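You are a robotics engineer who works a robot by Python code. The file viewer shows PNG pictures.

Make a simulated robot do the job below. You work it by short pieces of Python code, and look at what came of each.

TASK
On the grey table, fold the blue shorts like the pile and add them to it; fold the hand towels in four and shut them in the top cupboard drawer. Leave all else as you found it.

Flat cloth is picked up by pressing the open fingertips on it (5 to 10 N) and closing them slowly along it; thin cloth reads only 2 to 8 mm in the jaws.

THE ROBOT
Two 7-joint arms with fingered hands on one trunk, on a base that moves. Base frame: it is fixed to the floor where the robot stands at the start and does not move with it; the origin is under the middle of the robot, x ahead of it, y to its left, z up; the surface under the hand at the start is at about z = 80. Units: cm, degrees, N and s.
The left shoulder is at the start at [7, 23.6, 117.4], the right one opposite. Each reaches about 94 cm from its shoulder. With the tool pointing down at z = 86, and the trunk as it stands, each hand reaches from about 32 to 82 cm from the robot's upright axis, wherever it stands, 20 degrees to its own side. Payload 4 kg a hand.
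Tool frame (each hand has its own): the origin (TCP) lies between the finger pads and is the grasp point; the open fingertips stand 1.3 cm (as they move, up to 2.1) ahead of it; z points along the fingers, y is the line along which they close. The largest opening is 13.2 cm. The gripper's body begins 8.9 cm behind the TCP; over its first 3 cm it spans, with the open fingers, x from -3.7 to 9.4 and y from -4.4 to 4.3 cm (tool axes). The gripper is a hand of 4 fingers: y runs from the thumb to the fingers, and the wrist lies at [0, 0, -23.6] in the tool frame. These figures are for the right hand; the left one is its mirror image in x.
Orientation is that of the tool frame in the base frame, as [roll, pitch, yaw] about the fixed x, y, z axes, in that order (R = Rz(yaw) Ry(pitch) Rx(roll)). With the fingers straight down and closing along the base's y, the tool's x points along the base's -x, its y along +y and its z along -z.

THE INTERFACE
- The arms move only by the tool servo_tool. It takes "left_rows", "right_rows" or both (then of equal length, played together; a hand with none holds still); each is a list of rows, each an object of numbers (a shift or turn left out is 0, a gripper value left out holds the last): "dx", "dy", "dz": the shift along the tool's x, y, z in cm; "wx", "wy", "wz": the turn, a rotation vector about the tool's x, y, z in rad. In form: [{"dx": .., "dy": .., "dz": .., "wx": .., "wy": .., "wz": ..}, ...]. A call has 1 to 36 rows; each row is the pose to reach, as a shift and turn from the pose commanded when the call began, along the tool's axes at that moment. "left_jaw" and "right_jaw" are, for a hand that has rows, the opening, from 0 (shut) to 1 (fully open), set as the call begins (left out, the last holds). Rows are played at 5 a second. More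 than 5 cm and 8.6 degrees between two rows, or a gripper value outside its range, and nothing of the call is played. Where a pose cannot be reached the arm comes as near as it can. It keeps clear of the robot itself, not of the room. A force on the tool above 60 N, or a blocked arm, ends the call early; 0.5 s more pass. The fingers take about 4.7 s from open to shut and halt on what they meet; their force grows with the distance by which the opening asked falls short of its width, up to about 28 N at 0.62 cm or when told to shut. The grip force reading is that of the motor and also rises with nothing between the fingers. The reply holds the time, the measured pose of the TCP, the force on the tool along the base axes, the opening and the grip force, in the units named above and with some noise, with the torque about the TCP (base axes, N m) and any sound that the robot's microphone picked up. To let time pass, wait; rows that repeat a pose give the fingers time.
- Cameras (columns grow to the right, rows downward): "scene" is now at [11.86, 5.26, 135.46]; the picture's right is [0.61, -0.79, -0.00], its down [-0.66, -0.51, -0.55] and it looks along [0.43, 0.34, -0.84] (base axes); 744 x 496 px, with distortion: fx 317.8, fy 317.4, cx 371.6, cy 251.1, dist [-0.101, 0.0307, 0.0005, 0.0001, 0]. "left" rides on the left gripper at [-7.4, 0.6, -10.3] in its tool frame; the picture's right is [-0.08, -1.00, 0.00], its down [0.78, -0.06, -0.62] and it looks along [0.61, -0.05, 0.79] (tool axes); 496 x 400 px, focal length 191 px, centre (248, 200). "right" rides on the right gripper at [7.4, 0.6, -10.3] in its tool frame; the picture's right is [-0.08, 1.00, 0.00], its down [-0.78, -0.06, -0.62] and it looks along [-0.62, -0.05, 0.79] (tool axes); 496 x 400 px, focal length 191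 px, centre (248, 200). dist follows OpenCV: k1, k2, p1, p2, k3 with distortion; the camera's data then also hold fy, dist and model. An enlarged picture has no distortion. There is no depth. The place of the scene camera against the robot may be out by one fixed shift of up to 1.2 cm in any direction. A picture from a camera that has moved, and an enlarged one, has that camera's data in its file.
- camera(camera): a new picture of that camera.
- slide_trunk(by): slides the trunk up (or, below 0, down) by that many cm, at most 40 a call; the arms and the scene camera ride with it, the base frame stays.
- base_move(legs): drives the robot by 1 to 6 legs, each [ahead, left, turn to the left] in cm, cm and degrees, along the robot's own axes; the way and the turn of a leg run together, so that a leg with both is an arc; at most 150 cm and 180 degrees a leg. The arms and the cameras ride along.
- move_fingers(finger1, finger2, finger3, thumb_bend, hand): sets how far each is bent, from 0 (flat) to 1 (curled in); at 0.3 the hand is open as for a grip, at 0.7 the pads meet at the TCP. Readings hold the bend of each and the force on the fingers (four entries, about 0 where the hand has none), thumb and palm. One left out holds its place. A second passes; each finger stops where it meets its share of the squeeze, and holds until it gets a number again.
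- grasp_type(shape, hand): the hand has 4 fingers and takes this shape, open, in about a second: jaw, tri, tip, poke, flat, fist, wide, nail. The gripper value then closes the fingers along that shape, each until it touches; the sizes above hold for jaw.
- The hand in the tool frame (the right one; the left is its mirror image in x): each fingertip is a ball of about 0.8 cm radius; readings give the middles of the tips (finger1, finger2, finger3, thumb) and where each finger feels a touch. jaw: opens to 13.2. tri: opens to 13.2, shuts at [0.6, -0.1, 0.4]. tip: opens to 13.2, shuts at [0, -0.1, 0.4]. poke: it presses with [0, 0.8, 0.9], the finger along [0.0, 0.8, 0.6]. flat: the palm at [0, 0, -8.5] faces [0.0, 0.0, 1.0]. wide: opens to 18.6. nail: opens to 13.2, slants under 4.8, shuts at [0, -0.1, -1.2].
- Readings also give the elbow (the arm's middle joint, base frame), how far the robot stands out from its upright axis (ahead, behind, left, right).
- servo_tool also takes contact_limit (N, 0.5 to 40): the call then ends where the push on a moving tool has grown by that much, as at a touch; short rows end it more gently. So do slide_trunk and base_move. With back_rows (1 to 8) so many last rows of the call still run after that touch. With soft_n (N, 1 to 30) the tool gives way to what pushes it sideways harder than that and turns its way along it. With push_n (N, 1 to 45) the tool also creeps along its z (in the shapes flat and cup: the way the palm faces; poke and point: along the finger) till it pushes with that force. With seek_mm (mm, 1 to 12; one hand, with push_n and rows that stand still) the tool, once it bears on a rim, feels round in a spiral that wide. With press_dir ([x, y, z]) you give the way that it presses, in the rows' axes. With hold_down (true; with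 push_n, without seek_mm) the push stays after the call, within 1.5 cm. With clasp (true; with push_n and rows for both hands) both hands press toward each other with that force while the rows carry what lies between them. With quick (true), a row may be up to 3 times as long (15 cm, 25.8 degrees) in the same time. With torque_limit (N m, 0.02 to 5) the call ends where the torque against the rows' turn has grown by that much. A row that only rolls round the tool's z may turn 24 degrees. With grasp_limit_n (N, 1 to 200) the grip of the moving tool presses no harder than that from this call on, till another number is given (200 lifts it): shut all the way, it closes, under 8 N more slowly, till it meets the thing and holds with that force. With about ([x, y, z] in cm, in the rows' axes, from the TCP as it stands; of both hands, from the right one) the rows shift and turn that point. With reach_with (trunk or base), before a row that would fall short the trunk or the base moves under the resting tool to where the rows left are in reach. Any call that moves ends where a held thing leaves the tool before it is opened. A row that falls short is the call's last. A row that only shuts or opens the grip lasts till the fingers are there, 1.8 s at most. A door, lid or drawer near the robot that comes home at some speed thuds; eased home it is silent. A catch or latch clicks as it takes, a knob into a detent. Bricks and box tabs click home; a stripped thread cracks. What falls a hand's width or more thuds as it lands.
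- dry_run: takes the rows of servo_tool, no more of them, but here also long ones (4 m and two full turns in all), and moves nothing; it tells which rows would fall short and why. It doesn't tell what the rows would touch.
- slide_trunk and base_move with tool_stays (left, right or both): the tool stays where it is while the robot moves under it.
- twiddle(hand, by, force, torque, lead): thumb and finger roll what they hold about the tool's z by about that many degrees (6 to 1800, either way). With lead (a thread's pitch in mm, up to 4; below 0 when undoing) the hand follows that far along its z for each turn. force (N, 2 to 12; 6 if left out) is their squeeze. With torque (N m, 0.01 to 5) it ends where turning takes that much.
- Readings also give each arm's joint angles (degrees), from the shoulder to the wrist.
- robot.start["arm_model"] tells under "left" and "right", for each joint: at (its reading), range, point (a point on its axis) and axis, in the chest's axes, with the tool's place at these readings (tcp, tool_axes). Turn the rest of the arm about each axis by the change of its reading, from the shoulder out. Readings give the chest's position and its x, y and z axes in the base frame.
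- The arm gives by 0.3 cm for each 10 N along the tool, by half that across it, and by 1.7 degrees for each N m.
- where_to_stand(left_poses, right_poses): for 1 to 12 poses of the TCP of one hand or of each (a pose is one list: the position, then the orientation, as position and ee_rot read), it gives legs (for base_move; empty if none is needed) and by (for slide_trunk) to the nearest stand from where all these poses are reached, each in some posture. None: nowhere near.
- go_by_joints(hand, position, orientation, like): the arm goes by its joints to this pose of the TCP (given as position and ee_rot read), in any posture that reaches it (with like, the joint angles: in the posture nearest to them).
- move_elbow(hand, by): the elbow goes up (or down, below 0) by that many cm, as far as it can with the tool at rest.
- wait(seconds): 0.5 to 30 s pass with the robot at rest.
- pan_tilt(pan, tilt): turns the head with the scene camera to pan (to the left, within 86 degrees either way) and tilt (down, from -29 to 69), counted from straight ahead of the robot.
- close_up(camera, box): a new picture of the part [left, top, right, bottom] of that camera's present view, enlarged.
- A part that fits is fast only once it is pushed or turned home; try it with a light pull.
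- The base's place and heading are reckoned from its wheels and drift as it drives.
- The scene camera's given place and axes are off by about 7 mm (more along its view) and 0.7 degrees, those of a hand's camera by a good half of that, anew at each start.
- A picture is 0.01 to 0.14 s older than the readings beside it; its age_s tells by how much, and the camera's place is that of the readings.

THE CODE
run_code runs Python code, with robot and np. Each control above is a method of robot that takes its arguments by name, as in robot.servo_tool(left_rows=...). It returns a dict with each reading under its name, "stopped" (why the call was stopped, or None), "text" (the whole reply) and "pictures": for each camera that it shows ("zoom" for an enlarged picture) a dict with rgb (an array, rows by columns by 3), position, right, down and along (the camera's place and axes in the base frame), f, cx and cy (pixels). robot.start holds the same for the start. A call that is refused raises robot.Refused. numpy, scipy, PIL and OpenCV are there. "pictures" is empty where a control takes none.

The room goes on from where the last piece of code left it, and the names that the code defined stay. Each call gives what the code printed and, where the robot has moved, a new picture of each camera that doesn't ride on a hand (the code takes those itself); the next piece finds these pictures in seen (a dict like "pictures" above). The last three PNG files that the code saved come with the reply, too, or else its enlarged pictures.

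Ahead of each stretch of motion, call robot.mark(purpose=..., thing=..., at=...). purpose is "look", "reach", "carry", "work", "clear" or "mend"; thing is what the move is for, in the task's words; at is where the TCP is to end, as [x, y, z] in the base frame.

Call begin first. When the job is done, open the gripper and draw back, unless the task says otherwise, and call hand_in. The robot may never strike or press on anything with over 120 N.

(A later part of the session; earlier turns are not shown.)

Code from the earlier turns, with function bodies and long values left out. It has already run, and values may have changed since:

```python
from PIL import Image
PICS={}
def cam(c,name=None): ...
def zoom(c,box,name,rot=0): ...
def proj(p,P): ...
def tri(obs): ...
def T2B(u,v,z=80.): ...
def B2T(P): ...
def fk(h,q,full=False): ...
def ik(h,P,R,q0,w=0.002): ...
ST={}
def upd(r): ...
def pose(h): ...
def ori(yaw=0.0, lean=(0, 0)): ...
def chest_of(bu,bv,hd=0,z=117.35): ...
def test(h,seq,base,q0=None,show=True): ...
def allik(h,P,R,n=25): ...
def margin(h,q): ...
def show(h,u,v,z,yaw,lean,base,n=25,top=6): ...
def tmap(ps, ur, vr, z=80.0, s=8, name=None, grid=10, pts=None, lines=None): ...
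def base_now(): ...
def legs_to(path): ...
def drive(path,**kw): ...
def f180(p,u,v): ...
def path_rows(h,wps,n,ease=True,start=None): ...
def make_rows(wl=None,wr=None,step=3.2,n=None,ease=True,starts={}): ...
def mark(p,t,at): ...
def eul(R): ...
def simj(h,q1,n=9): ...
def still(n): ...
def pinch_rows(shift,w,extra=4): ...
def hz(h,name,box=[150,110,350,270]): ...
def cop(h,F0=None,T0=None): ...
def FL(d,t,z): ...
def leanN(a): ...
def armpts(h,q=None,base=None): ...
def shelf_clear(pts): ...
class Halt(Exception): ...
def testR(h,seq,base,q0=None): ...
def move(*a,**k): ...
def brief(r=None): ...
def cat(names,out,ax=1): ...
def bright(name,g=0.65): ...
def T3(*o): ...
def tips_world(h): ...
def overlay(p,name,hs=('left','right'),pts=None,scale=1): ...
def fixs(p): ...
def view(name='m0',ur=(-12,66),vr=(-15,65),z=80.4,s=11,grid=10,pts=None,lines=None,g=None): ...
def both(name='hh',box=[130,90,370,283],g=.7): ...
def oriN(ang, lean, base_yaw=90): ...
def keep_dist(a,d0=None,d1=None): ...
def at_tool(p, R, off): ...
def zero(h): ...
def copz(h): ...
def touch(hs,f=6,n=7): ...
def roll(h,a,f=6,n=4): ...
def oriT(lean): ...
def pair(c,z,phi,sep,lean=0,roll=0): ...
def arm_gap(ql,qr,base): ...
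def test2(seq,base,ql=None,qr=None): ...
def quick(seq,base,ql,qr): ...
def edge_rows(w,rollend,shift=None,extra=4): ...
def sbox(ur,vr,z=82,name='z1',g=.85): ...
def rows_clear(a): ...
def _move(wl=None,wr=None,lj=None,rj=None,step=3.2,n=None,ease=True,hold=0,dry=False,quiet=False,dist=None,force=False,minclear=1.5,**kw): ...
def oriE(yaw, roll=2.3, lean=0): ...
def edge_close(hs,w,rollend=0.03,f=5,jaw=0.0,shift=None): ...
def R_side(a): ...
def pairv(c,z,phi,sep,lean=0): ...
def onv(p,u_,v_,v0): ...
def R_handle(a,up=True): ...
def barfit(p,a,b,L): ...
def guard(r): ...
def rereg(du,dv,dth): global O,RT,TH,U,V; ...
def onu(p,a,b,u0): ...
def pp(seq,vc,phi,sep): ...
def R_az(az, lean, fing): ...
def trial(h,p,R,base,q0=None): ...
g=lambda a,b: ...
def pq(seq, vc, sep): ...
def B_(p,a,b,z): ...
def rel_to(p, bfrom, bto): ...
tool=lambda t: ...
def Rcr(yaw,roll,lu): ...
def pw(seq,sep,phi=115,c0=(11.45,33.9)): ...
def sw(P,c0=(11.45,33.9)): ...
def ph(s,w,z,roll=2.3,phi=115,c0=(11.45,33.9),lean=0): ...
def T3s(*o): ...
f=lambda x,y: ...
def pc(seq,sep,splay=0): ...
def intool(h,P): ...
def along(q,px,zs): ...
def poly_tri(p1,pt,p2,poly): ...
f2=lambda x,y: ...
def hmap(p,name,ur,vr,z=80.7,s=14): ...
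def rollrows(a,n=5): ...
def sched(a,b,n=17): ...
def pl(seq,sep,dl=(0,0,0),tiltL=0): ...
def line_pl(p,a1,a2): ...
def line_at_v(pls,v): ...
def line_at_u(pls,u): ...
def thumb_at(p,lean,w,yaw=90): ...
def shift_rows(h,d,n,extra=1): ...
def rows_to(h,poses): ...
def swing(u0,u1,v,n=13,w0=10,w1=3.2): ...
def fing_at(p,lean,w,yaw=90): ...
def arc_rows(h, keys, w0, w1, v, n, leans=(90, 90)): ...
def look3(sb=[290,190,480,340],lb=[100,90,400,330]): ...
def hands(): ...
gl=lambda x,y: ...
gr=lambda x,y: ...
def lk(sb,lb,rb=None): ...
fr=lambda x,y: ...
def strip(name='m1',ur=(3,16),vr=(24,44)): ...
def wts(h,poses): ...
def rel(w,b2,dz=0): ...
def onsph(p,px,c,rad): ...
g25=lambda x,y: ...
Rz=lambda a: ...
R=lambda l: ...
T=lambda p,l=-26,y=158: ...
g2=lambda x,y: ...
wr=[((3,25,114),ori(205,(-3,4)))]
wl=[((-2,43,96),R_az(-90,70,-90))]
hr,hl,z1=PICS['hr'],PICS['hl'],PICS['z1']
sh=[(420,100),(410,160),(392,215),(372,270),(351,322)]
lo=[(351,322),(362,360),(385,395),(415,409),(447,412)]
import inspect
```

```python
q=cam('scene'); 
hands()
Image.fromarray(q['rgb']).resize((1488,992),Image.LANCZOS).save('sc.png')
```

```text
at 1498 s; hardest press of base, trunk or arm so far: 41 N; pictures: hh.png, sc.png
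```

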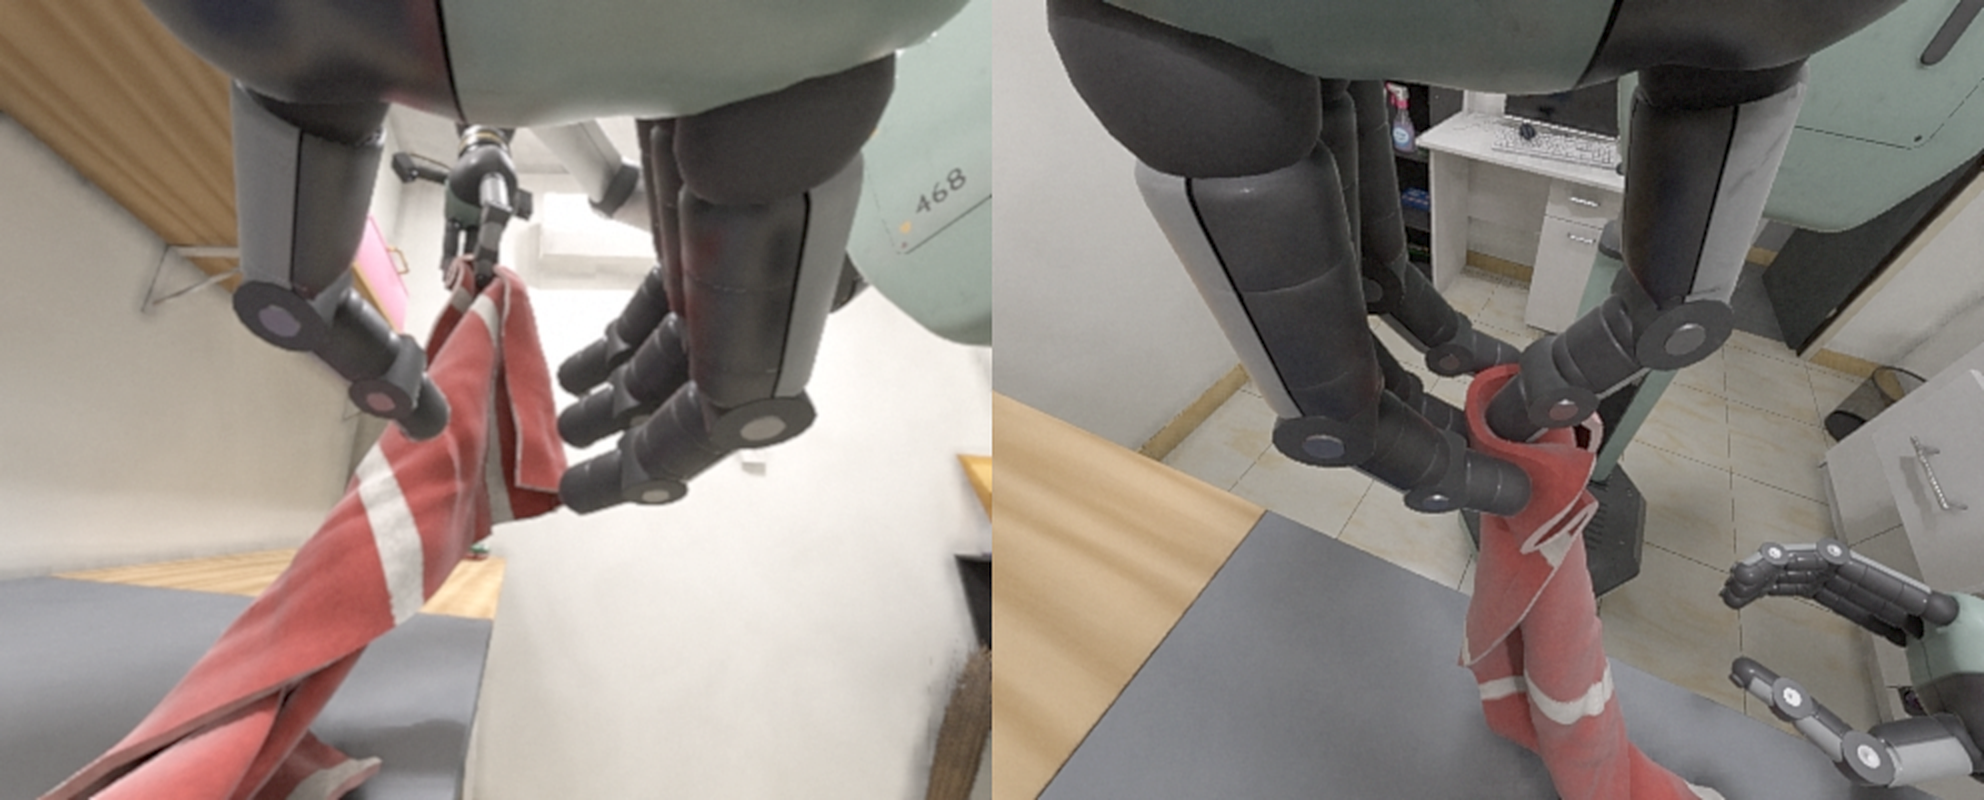

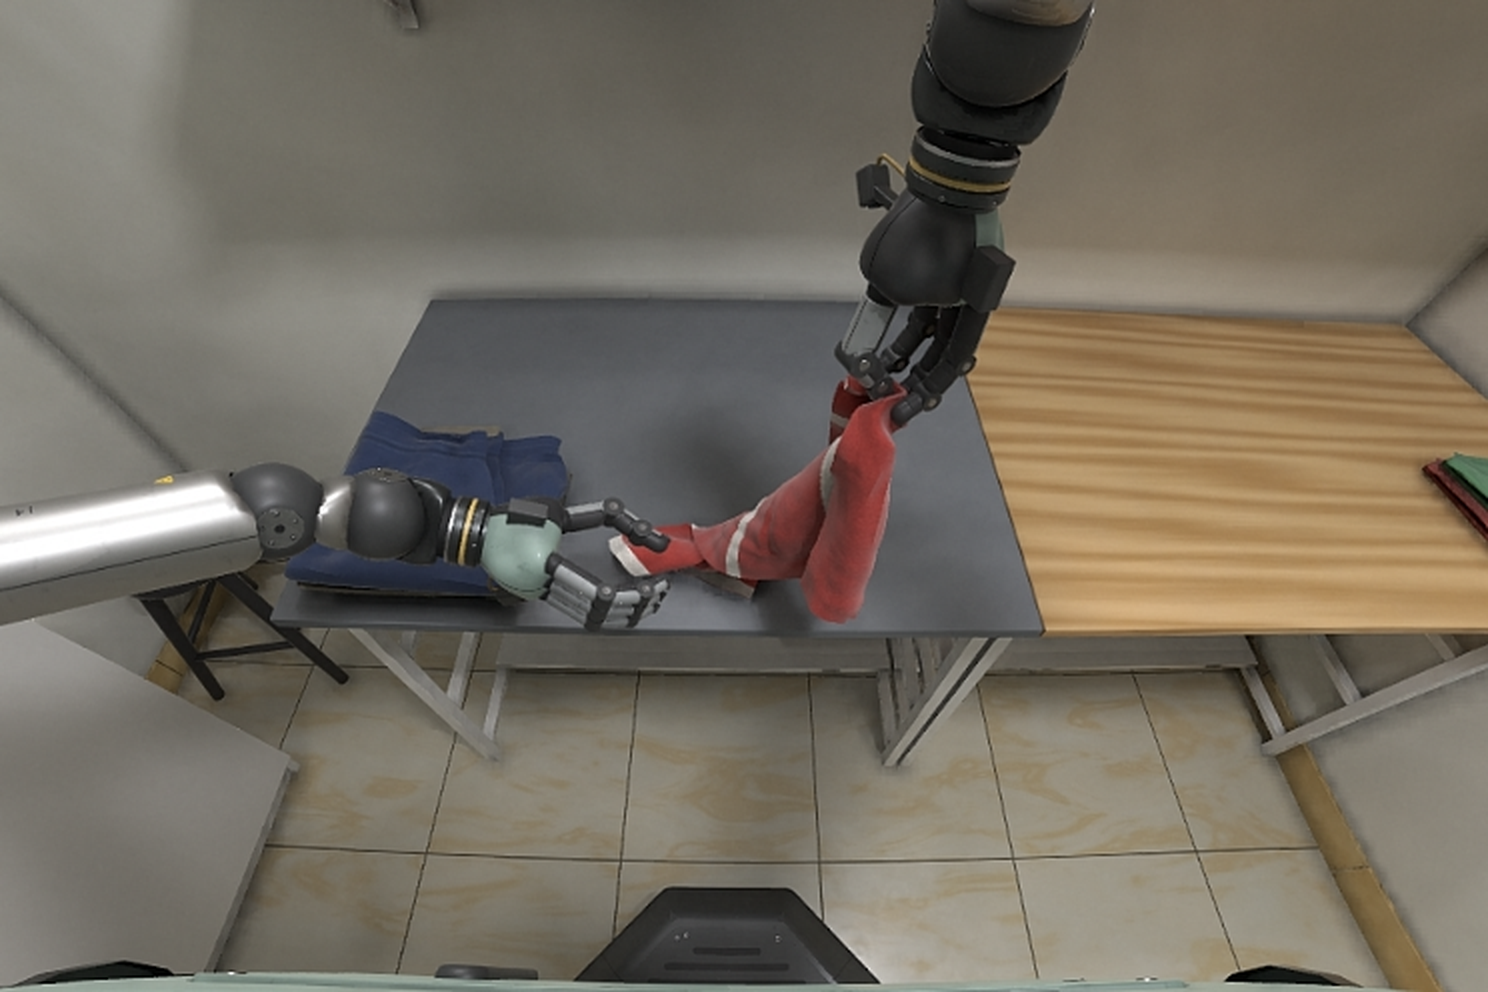

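```python
import linecache
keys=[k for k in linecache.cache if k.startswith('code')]
print(len(keys))
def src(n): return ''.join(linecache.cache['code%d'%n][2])
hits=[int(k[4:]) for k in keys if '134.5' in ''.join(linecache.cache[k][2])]
print(hits)
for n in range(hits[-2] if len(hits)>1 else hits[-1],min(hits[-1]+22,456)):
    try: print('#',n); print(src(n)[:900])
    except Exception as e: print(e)
```

```text
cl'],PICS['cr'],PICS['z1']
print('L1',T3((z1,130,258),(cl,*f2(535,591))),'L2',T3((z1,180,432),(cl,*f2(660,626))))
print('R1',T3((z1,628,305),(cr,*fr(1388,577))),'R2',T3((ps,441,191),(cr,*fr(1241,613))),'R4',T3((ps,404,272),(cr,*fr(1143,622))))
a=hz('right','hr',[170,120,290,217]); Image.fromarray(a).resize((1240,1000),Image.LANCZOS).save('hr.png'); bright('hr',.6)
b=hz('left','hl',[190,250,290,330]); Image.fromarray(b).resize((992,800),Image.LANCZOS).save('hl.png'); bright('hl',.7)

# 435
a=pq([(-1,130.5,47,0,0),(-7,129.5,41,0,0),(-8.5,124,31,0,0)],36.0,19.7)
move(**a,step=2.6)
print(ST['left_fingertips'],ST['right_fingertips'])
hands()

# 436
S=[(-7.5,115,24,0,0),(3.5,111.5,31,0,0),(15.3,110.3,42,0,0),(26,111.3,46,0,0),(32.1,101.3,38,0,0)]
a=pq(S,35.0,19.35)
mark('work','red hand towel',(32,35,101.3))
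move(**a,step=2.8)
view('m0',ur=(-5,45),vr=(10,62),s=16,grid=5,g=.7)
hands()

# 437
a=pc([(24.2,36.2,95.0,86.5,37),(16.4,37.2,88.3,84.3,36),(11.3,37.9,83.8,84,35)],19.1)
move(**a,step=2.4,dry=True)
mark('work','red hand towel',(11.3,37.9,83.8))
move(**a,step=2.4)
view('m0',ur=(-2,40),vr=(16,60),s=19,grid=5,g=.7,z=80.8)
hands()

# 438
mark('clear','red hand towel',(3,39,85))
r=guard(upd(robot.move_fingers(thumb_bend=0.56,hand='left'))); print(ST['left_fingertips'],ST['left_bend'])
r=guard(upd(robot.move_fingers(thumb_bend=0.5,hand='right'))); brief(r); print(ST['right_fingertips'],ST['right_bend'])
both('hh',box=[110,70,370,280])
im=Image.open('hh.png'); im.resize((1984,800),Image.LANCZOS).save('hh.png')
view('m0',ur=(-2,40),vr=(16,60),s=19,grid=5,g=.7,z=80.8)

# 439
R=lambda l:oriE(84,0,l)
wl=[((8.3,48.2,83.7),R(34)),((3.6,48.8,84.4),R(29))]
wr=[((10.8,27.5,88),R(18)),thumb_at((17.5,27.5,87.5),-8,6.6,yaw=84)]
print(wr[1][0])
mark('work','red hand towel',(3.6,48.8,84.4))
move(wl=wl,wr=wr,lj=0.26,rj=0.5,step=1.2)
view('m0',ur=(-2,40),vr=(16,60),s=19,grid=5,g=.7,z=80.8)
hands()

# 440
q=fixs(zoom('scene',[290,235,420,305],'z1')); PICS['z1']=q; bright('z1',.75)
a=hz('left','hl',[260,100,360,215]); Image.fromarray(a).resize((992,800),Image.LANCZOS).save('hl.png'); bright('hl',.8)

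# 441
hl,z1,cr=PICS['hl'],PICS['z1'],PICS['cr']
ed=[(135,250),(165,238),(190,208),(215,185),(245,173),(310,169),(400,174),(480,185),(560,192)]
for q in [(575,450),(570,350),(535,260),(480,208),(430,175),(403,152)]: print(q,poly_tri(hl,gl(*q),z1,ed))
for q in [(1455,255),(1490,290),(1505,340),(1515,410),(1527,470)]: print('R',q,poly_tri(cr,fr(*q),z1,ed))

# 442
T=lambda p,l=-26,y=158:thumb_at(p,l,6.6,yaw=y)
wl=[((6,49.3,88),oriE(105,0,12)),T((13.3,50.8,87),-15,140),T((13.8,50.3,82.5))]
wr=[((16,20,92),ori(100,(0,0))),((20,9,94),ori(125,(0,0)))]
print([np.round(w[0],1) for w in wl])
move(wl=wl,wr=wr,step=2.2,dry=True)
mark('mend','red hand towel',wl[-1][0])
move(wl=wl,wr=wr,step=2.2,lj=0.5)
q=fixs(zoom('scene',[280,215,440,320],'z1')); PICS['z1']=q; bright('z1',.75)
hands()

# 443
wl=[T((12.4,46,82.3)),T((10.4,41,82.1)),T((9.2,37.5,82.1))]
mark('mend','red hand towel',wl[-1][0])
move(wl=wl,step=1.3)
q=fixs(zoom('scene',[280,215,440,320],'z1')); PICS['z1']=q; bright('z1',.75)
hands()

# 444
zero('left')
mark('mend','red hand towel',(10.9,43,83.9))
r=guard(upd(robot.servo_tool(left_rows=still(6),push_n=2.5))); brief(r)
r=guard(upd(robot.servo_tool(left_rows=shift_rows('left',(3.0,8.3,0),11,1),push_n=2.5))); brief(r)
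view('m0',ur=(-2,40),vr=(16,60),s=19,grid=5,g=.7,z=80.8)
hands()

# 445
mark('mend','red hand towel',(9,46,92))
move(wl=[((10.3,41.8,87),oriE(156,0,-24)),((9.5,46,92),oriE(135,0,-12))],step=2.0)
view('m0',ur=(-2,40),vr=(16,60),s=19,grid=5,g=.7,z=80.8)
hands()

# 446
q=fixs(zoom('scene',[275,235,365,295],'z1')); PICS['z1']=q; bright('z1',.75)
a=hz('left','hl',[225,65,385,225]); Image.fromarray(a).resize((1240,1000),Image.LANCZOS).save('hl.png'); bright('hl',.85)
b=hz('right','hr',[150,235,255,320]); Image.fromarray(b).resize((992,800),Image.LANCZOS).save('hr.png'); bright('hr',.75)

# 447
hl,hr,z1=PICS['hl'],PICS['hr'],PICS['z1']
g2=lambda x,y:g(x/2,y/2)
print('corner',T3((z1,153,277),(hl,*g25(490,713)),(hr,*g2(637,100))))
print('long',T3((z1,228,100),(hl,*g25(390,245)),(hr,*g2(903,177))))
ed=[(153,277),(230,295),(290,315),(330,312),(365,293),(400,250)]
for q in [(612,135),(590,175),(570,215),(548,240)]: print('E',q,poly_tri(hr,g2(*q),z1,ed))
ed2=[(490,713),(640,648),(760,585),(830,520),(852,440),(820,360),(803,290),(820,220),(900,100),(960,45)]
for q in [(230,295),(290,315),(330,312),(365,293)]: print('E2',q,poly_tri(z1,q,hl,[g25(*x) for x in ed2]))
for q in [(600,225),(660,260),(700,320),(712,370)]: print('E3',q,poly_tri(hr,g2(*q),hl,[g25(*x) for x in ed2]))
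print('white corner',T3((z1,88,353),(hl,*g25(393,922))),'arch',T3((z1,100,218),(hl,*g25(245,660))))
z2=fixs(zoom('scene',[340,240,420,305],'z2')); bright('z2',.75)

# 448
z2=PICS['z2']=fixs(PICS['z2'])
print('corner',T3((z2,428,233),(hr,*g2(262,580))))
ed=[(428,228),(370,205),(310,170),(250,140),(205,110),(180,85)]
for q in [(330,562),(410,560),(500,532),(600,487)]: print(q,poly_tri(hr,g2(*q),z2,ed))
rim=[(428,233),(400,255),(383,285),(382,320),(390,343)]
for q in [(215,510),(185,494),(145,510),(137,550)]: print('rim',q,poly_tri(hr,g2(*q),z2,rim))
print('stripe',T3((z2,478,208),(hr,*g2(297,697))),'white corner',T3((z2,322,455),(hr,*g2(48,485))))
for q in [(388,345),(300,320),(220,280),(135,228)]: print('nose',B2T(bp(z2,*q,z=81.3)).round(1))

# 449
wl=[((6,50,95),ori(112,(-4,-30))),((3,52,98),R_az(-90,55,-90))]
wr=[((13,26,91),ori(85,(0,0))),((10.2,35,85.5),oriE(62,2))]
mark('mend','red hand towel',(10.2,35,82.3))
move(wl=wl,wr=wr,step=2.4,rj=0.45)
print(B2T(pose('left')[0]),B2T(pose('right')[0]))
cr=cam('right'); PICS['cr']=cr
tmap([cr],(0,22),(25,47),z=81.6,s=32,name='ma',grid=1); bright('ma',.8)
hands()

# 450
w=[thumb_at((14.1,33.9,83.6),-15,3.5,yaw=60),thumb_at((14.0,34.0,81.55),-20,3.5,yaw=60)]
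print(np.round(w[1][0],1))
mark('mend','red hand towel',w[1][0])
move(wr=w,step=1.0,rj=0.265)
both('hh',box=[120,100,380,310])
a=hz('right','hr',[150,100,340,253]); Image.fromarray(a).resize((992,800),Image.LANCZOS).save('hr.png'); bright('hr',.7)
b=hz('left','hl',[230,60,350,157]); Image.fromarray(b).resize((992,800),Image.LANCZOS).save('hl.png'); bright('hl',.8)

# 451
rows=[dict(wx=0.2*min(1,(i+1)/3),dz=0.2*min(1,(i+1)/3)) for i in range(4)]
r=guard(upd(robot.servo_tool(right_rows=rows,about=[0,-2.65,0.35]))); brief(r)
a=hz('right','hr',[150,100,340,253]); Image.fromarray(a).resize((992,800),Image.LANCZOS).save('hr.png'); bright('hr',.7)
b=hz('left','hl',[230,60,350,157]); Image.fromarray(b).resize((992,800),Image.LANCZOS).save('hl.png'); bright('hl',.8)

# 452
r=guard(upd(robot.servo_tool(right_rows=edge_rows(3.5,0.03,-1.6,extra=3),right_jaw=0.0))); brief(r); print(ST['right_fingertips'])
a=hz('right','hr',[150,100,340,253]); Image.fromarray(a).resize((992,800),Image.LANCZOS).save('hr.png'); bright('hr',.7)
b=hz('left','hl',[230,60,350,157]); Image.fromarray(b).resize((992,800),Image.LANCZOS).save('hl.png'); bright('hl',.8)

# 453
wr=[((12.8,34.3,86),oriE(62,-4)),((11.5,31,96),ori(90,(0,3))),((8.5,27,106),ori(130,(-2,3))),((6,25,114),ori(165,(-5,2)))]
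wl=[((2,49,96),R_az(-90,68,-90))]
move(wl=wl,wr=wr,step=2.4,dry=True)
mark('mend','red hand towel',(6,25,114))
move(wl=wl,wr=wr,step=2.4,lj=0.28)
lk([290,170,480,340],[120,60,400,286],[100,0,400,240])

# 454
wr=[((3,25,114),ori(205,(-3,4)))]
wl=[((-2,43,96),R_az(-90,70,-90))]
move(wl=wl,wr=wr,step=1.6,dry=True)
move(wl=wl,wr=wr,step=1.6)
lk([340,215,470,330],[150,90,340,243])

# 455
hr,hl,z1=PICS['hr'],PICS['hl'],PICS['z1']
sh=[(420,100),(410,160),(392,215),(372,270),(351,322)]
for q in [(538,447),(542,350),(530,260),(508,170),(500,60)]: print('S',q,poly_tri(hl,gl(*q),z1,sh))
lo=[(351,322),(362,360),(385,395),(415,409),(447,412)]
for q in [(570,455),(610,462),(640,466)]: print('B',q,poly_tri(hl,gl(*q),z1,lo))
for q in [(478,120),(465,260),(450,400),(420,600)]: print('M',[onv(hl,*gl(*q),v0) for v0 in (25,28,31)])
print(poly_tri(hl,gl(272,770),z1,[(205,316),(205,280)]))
at 1498 s; hardest press of base, trunk or arm so far: 41 N; pictures: none, as the robot has not moved
```

```python
wr=[((5.5,20,124),ori(205,(5,3))),((8,13,134),ori(203,(14,3))),((11,5.5,132),ori(200,(12,3))),((12,8,125.5),ori(198,(6,2))),((11.5,17,118.5),ori(197,(0,0))),((10,27,113.5),ori(197,(-6,0)))]
wl=[((2,46,96),R_az(-90,69,-90))]
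move(wl=wl,wr=wr,step=2.7,dry=True)
mark('mend','red hand towel',(10,27,113.5))
move(wl=wl,wr=wr,step=2.7)
lk([330,190,520,370],[120,60,400,286],[100,0,400,240])
```

```text
dry 25 shelf 14.1 ['every row is in reach']
t 1504.1 base [-46.7  36.2   0.3] chest z 126.6
  left [ 2. 46. 96.] z [-0.   -0.93 -0.36] y [-1.    0.   -0.01] w 3.56 gf 0.2 F [ 1.   1.  -0.8] q [  76   62 -104  105  -16   37  -37] shelf 35
  right [ 10.   27.1 113.6] z [-0.1  -0.   -0.99] y [ 0.29 -0.96 -0.03] w 0.0 gf 28.6 F [-0.4 -0.7 -0.2] q [ 132    9 -129   80  -70   51 -133] shelf 15
at 1507 s; hardest press of base, trunk or arm so far: 41 N; pictures: scene, z1.png, hh.png
```

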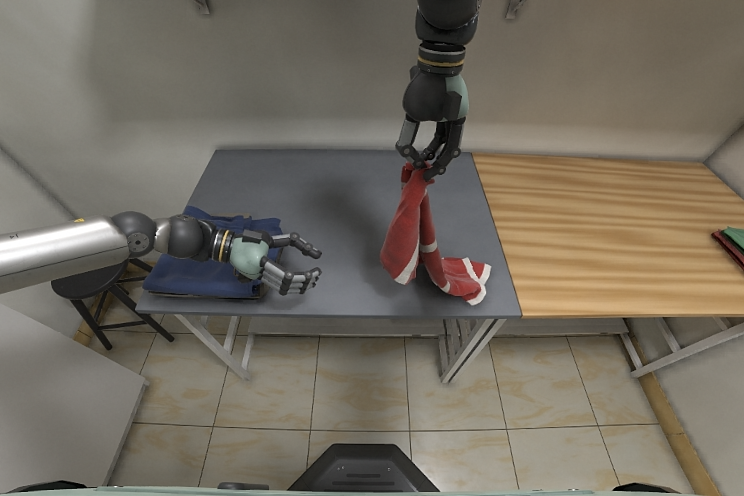

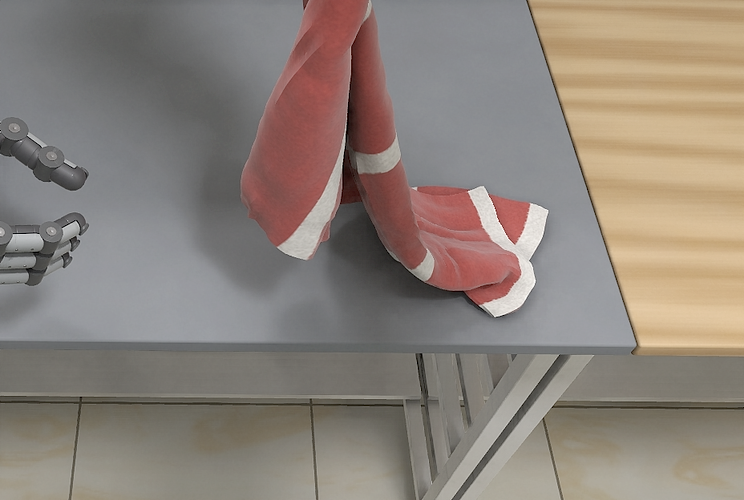

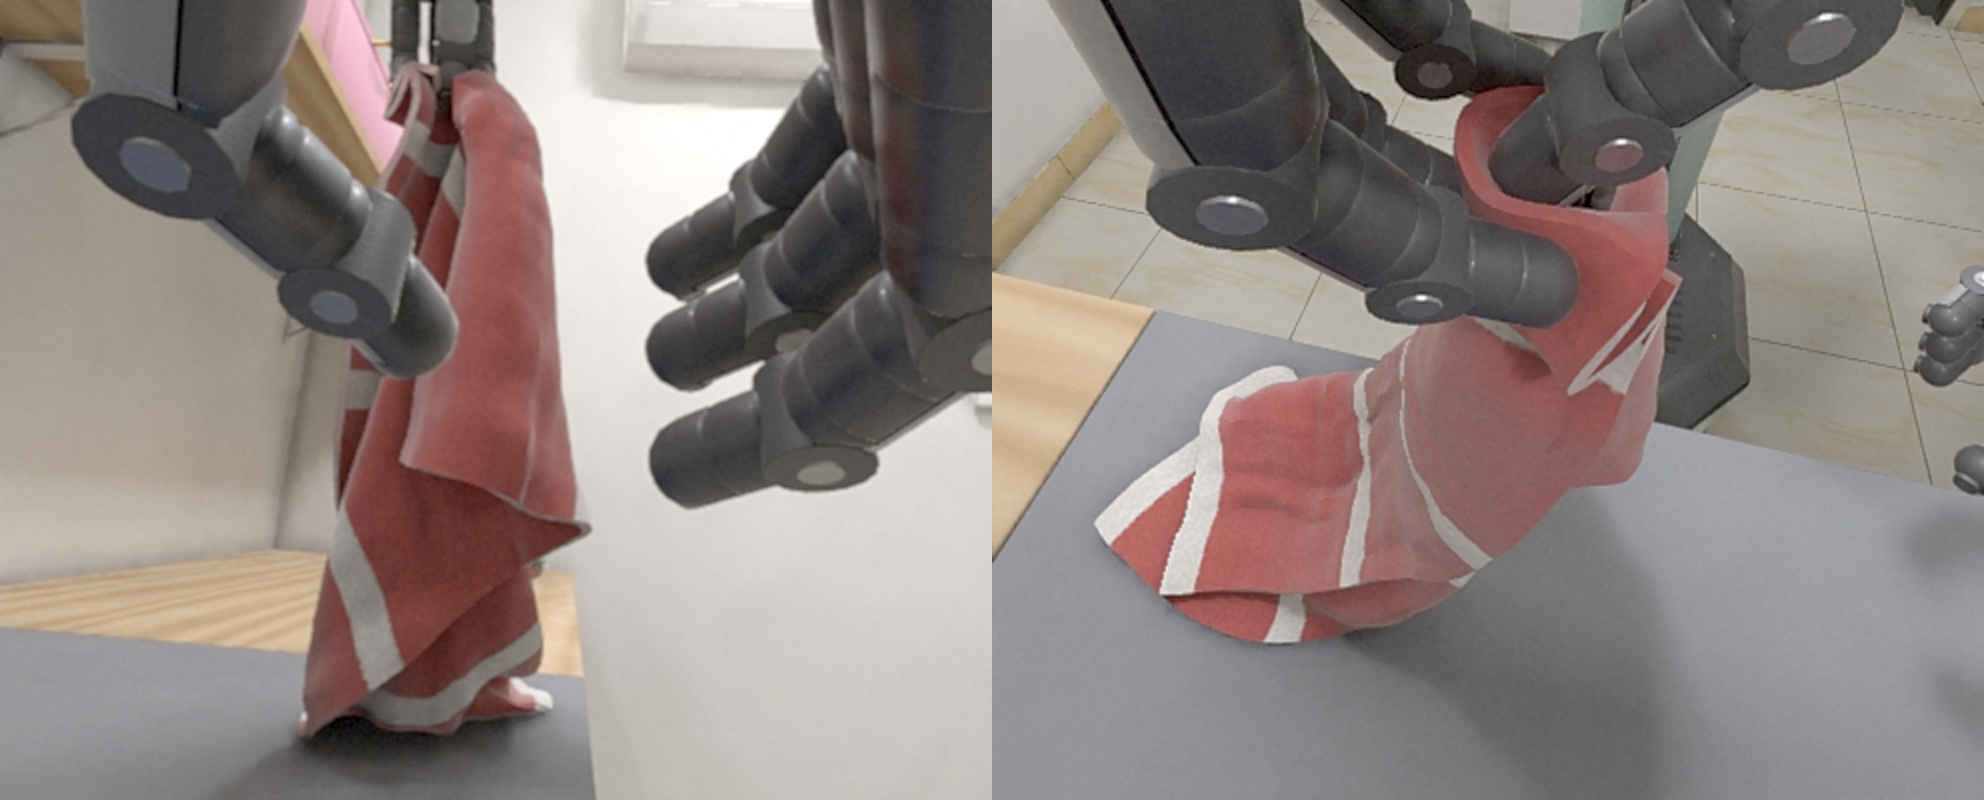

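```python
hr,hl,z1=PICS['hr'],PICS['hl'],PICS['z1']
print([ (j['range']) for j in robot.start['arm_model']['right']['joints']] if 'joints' in robot.start['arm_model']['right'] else robot.start['arm_model']['right'])
sil=[(1655,430),(1645,465),(1630,480),(1600,484),(1570,488)]
for q in [(403,462),(440,474),(480,487),(520,503)]: print('B',q,poly_tri(hl,gl(*q),hr,[gr(*x) for x in sil]),[onv(hl,*gl(*q),v0) for v0 in (31,34)])
lo=[(243,185),(242,195),(250,215),(265,232),(278,247),(310,259)]
for q in [(403,462),(440,474),(480,487),(520,503),(555,518),(590,527)]: print('Bs',q,poly_tri(hl,gl(*q),z1,lo))
z2=fixs(zoom('scene',[365,215,445,295],'z2')); PICS['z2']=z2; bright('z2',.7)
a=hz('right','hr2',[130,90,250,187]); Image.fromarray(a).resize((992,800),Image.LANCZOS).save('hr.png'); bright('hr',.6)
```

```text
{'at': [115.75, -1.45, -116.0, 77.42, -68.98, 30.38, 78.63], 'range': [[-66.0, 170.0], [-23.0, 147.0], [-147.0, 147.0], [2.0, 144.0], [-84.0, 84.0], [-115.0, 115.0], [-172.0, 172.0]], 'point': [[6.62, -16.44, 0.02], [6.62, -23.77, 0.01], [15.99, -23.52, 4.56], [38.39, -20.1, 13.93], [51.2, 4.1, 7.2], [55.17, 3.38, 0.47], [55.24, 3.43, -5.02]], 'axis': [[0.0, -1.0, -0.0019], [0.4373, 0.0017, -0.8993], [0.899, 0.0244, 0.4372], [-0.403, 0.4368, 0.8042], [0.8401, -0.172, 0.5144], [0.1943, 0.9809, 0.0106], [0.0119, 0.0084, -0.9999]], 'slides': [False, False, False, False, False, False, False], 'tcp': [55.45, 3.58, -23.16], 'tool_axes': [[-0.9999, -0.0028, -0.012], [-0.0029, 1.0, 0.0084], [0.0119, 0.0084, -0.9999]]}
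B (403, 462) (array([ 6.9, 34.2, 93.9]), 0.01, array([164., 181.])) [array([ 7.6, 31. , 94.1]), array([ 6.9, 34. , 93.9])]
B (440, 474) (array([ 6. , 34.3, 93.4]), 0.46, array([164., 184.])) [array([ 6.1, 31. , 93.7]), array([ 5.6, 34. , 93.6])]
B (480, 487) (array([ 5.1, 34.4, 92.9]), 1.06, array([164., 184.])) [array([ 4.5, 31. , 93.3]), array([ 4.2, 34. , 93.3])]
B (520, 503) (array([ 4.2, 34.6, 92.2]), 1.64, array([164., 184.])) [array([ 2.9, 31. , 92.8]), array([ 2.7, 34. , 92.8])]
Bs (403, 462) (array([ 6.5, 33.6, 93.6]), 0.6, array([243., 185.]))
Bs (440, 474) (array([ 5.7, 33.5, 93.6]), 0.0, array([243., 186.]))
Bs (480, 487) (array([ 4.3, 33.3, 93.3]), 0.01, array([246., 204.]))
Bs (520, 503) (array([ 2.8, 32.4, 92.8]), 0.01, array([258., 224.]))
Bs (555, 518) (array([ 1.5, 31.2, 92.4]), 0.0, array([274., 242.]))
Bs (590, 527) (array([ 0.1, 28.6, 92.1]), 0.08, array([310., 259.]))
at 1508 s; hardest press of base, trunk or arm so far: 41 N; pictures: z2.png, hr.png
```

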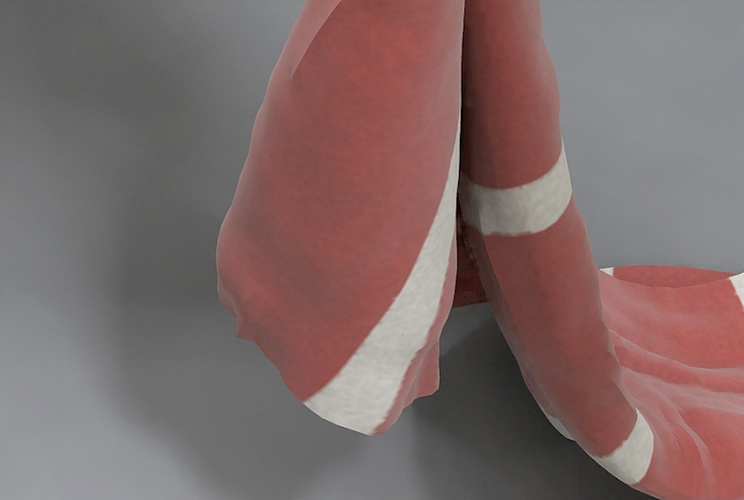

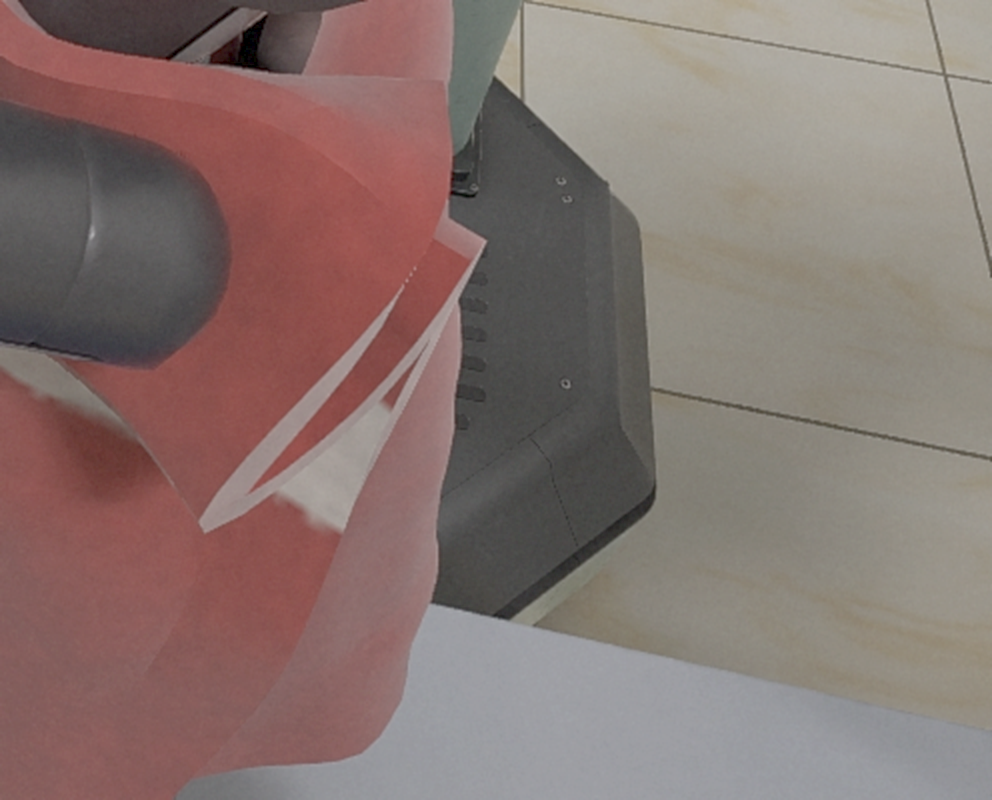

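```python
for P,l in [((10,27,113.5),(-6,0)),((6,29,113.5),(0,0)),((4,30,113.5),(10,0)),((4,30,113.5),(0,15)),((4,30,113.5),(0,-15))]:
    for y in (235,250,265):
        r=robot.dry_run(**make_rows(None,[(P,ori(y,l))],3.2,None,True)); t=[l_ for l_ in r['text'].split('\n') if 'fingertips at' not in l_]
        print(P,l,y,t[0][:150])
for az in (-115,-130,-145,-160):
  for ln in (75,60):
    a=np.radians(az); P=np.array([5,33,97.5]); 
    r=robot.dry_run(**make_rows([(tuple(P-7*np.array([np.cos(a),np.sin(a),0])),R_az(az,ln,-90)),(tuple(P),R_az(az,ln,-90))],None,3.2,None,True)); t=[l_ for l_ in r['text'].split('\n') if 'fingertips at' not in l_]
    print(az,ln,t[0][:200])
```

```text
(10, 27, 113.5) (-6, 0) 235 every row is in reach
(10, 27, 113.5) (-6, 0) 250 every row is in reach
(10, 27, 113.5) (-6, 0) 265 right hand would fall short: row 12, 13, 14 (row 12: joint 3, 7 at its end (1 is at the shoulder); short by 0.2 cm and 6.0 degrees; another posture of
(6, 29, 113.5) (0, 0) 235 every row is in reach
(6, 29, 113.5) (0, 0) 250 every row is in reach
(6, 29, 113.5) (0, 0) 265 every row is in reach
(4, 30, 113.5) (10, 0) 235 every row is in reach
(4, 30, 113.5) (10, 0) 250 every row is in reach
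(4, 30, 113.5) (10, 0) 265 every row is in reach
(4, 30, 113.5) (0, 15) 235 every row is in reach
(4, 30, 113.5) (0, 15) 250 every row is in reach
(4, 30, 113.5) (0, 15) 265 every row is in reach
(4, 30, 113.5) (0, -15) 235 every row is in reach
(4, 30, 113.5) (0, -15) 250 every row is in reach
(4, 30, 113.5) (0, -15) 265 every row is in reach
-115 75 every row is in reach
-115 60 every row is in reach
-130 75 every row is in reach
-130 60 every row is in reach
-145 75 left hand would fall short: row 10, 11, 12 (row 10: joint 6 at its end (1 is at the shoulder); short by 0.9 cm and 7.0 degrees; another posture of the arm reaches the last pose; with reach_with the ro
-145 60 every row is in reach
-160 75 left hand would fall short: row 9, 10, 11, 12, 13, 14, 15, 16, 17 (row 9: the arm is stretched; short by 0.4 cm and 2.0 degrees; no clear posture reaches the last pose from here; it does with the base
-160 60 left hand would fall short: row 11, 12, 13, 14, 15 (row 11: the arm is stretched; short by 0.8 cm and 5.0 degrees; another posture of the arm reaches the last pose; with reach_with the robot looks for
at 1508 s; hardest press of base, trunk or arm so far: 41 N; pictures: scene
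```

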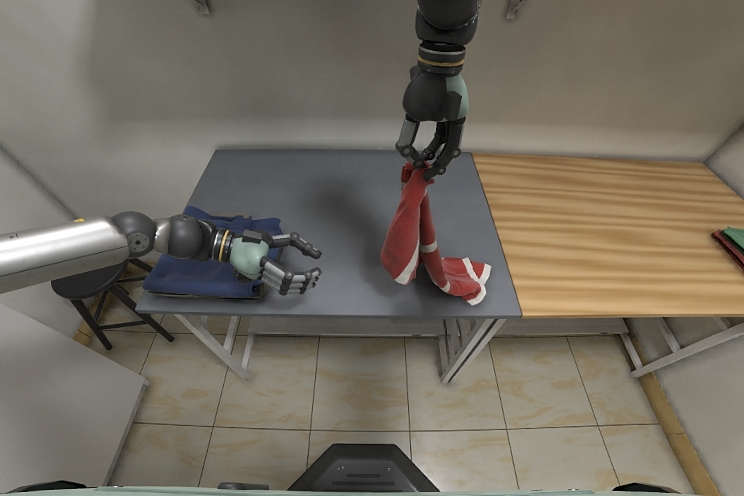

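```python
wr=[((7,28,113.5),ori(255,(0,0)))]
wl=[((3.5,41,97.5),R_az(-108,74,-90))]
move(wl=wl,wr=wr,step=1.6,dry=True)
move(wl=wl,wr=wr,step=1.6)
lk([340,200,500,340],[120,60,400,286],[100,0,400,240])
```

```text
dry 22 shelf 14.4 ['every row is in reach']
t 1512.9 base [-46.8  36.2   0.3] chest z 126.6
  left [ 3.5 41.  97.5] z [-0.3  -0.91 -0.27] y [-0.95  0.31 -0.  ] w 3.56 gf 0.0 F [ 1.2  0.5 -0.7] q [  79   45 -105   88  -21   57  -42] shelf 28
  right [  7.   28.  113.5] z [-0.01 -0.01 -1.  ] y [ 0.97 -0.26 -0.  ] w 0.0 gf 28.4 F [-0.4 -0.7  0. ] q [ 142   10 -136   97  -51   47 -172] shelf 19
at 1514 s; hardest press of base, trunk or arm so far: 41 N; pictures: scene, z1.png, hh.png
```

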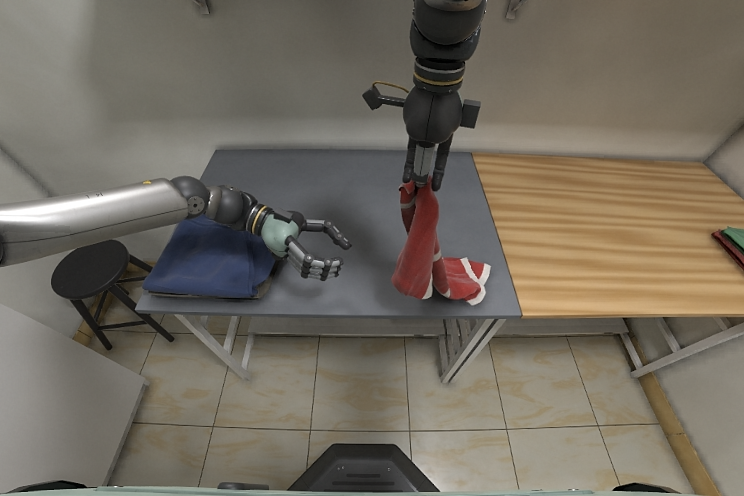

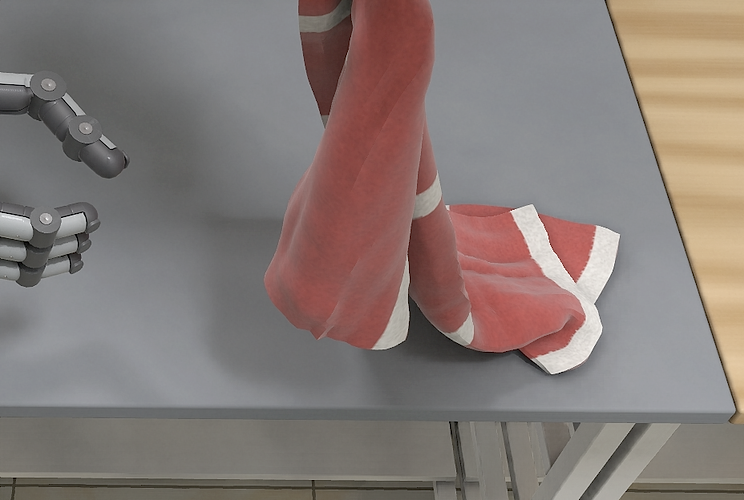

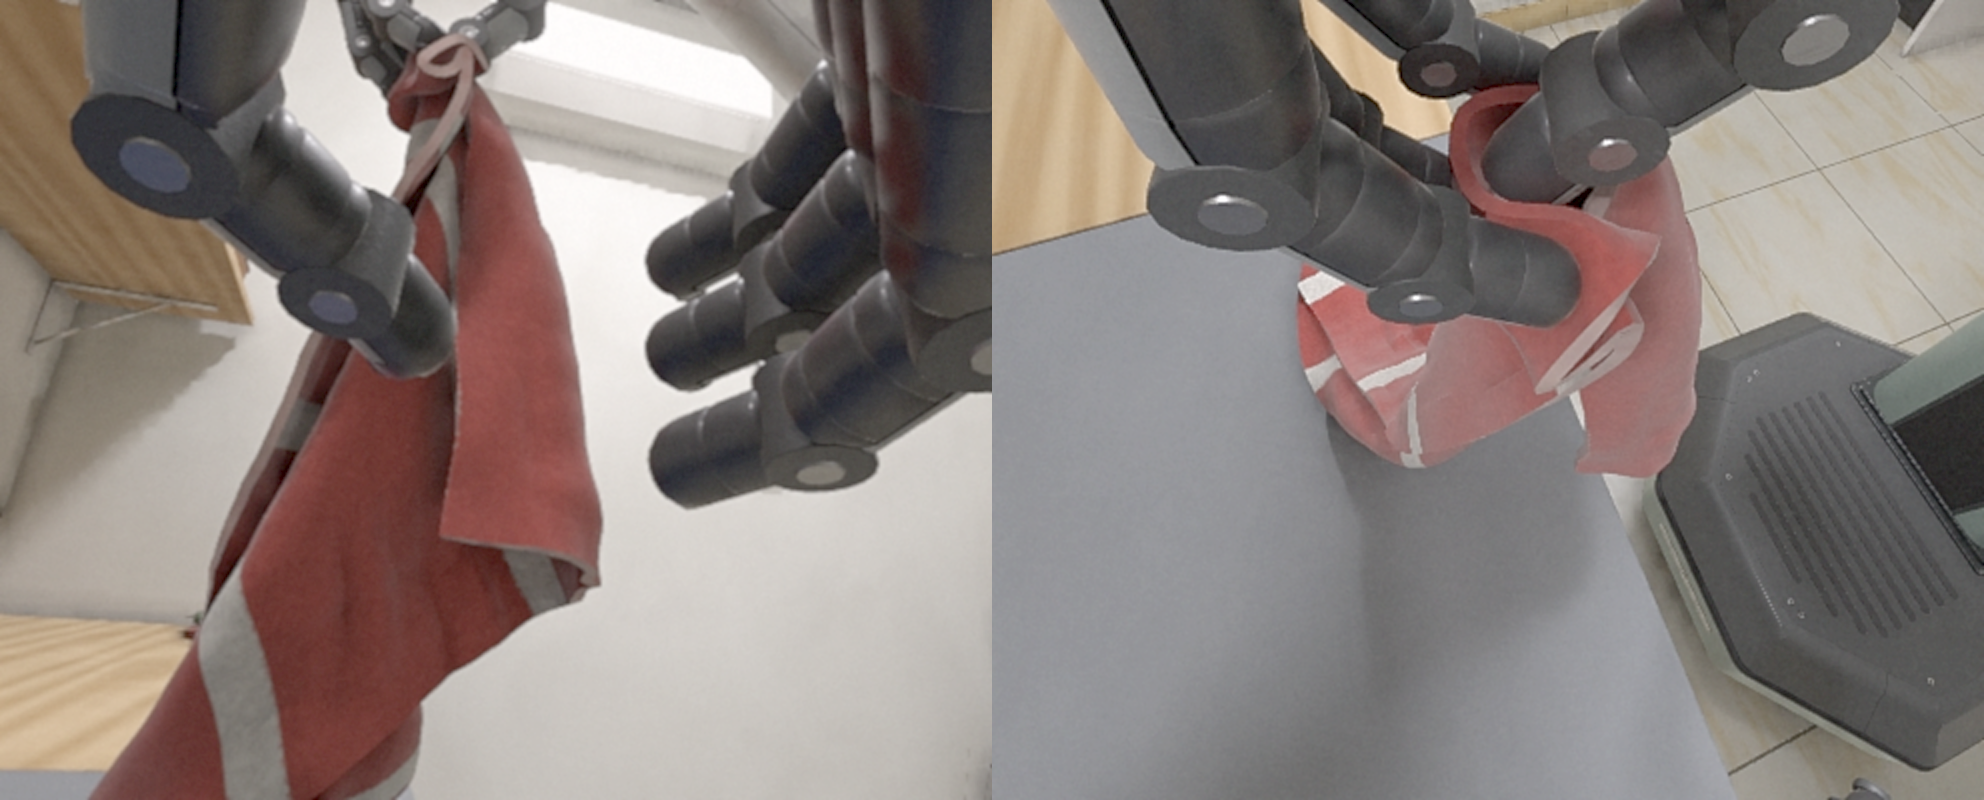

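```python
hr,hl,z1=PICS['hr'],PICS['hl'],PICS['z1']
print('corner',T3((hl,*gl(441,537)),(hr,*gr(1577,468))))
sil=[(1577,468),(1620,474),(1655,472),(1672,450),(1695,410)]
lo=[(264,277),(272,300),(295,325),(320,338),(350,346),(380,349),(405,340)]
for q in [(490,543),(520,547),(550,552),(585,570),(598,583)]: print('B',q,poly_tri(hl,gl(*q),hr,[gr(*x) for x in sil]),poly_tri(hl,gl(*q),z1,lo))
ed=[(1577,468),(1588,450),(1588,430),(1578,405),(1570,392)]
for q in [(447,490),(455,440),(457,390)]: print('S',q,poly_tri(hl,gl(*q),hr,[gr(*x) for x in ed]))
print('stripe',poly_tri(hl,gl(535,615),z1,lo))
```

```text
corner (array([ 3.7, 30.9, 93.9]), array([0.4, 0.4]))
B (490, 543) (array([ 1.9, 31.8, 93.9]), 0.01, array([174., 162.])) (array([ 1.3, 31.3, 93.6]), 0.54, array([264., 277.]))
B (520, 547) (array([ 1.1, 32.1, 93.9]), 0.01, array([164., 163.])) (array([ 0.7, 31.3, 93.8]), 0.14, array([264., 277.]))
B (550, 552) (array([-0. , 31.6, 93.8]), 0.0, array([156., 173.])) (array([-0.1, 31.2, 93.8]), 0.01, array([268., 288.]))
B (585, 570) (array([-1.5, 30.7, 93.4]), 0.01, array([147., 188.])) (array([-1.7, 30.2, 93.4]), 0.0, array([287., 317.]))
B (598, 583) (array([-2.1, 30.4, 93.1]), 0.01, array([144., 193.])) (array([-2.9, 28.3, 93.1]), 0.02, array([322., 339.]))
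S (447, 490) (array([ 3.2, 29.9, 95.5]), 0.14, array([197., 184.]))
S (455, 440) (array([ 3.4, 30.2, 97. ]), 0.31, array([197., 184.]))
S (457, 390) (array([ 3.6, 30.6, 98.6]), 0.39, array([197., 184.]))
stripe (array([ 0.1, 30.7, 92. ]), 0.01, array([274., 302.]))
at 1514 s; hardest press of base, trunk or arm so far: 41 N; pictures: none, as the robot has not moved
```

```python
wl=[((5.2,33.8,97.8),R_az(-130,75,-90))]
move(wl=wl,step=1.3,dry=True)
mark('reach','red hand towel',(1.0,30.5,97.8))
move(wl=wl,step=1.3,lj=0.33)
print(ST['left_fingertips'])
lk([340,200,500,340],[120,60,400,286],[60,60,360,300])
```

```text
dry 12 shelf 22.1 ['every row is in reach']
t 1516.8 base [-46.8  36.2   0.3] chest z 126.6
  left [ 5.2 33.8 97.7] z [-0.62 -0.74 -0.26] y [-0.77  0.64  0.01] w 4.39 gf 0.1 F [ 1.3  0.3 -1.1] q [  85   17 -117   59  -22   83  -48] shelf 22
  right [  7.   27.8 113.5] z [-0.01 -0.01 -1.  ] y [ 0.97 -0.26 -0.  ] w 0.0 gf 27.9 F [-0.3 -0.8  0. ] q [ 142   10 -136   97  -51   47 -172] shelf 19
[[-2.29, 2.95, 0.5], [-0.03, 2.99, 0.55], [2.32, 2.85, 0.51], [0.03, -3.08, 0.23]]
at 1517 s; hardest press of base, trunk or arm so far: 41 N; pictures: scene, z1.png, hh.png
```

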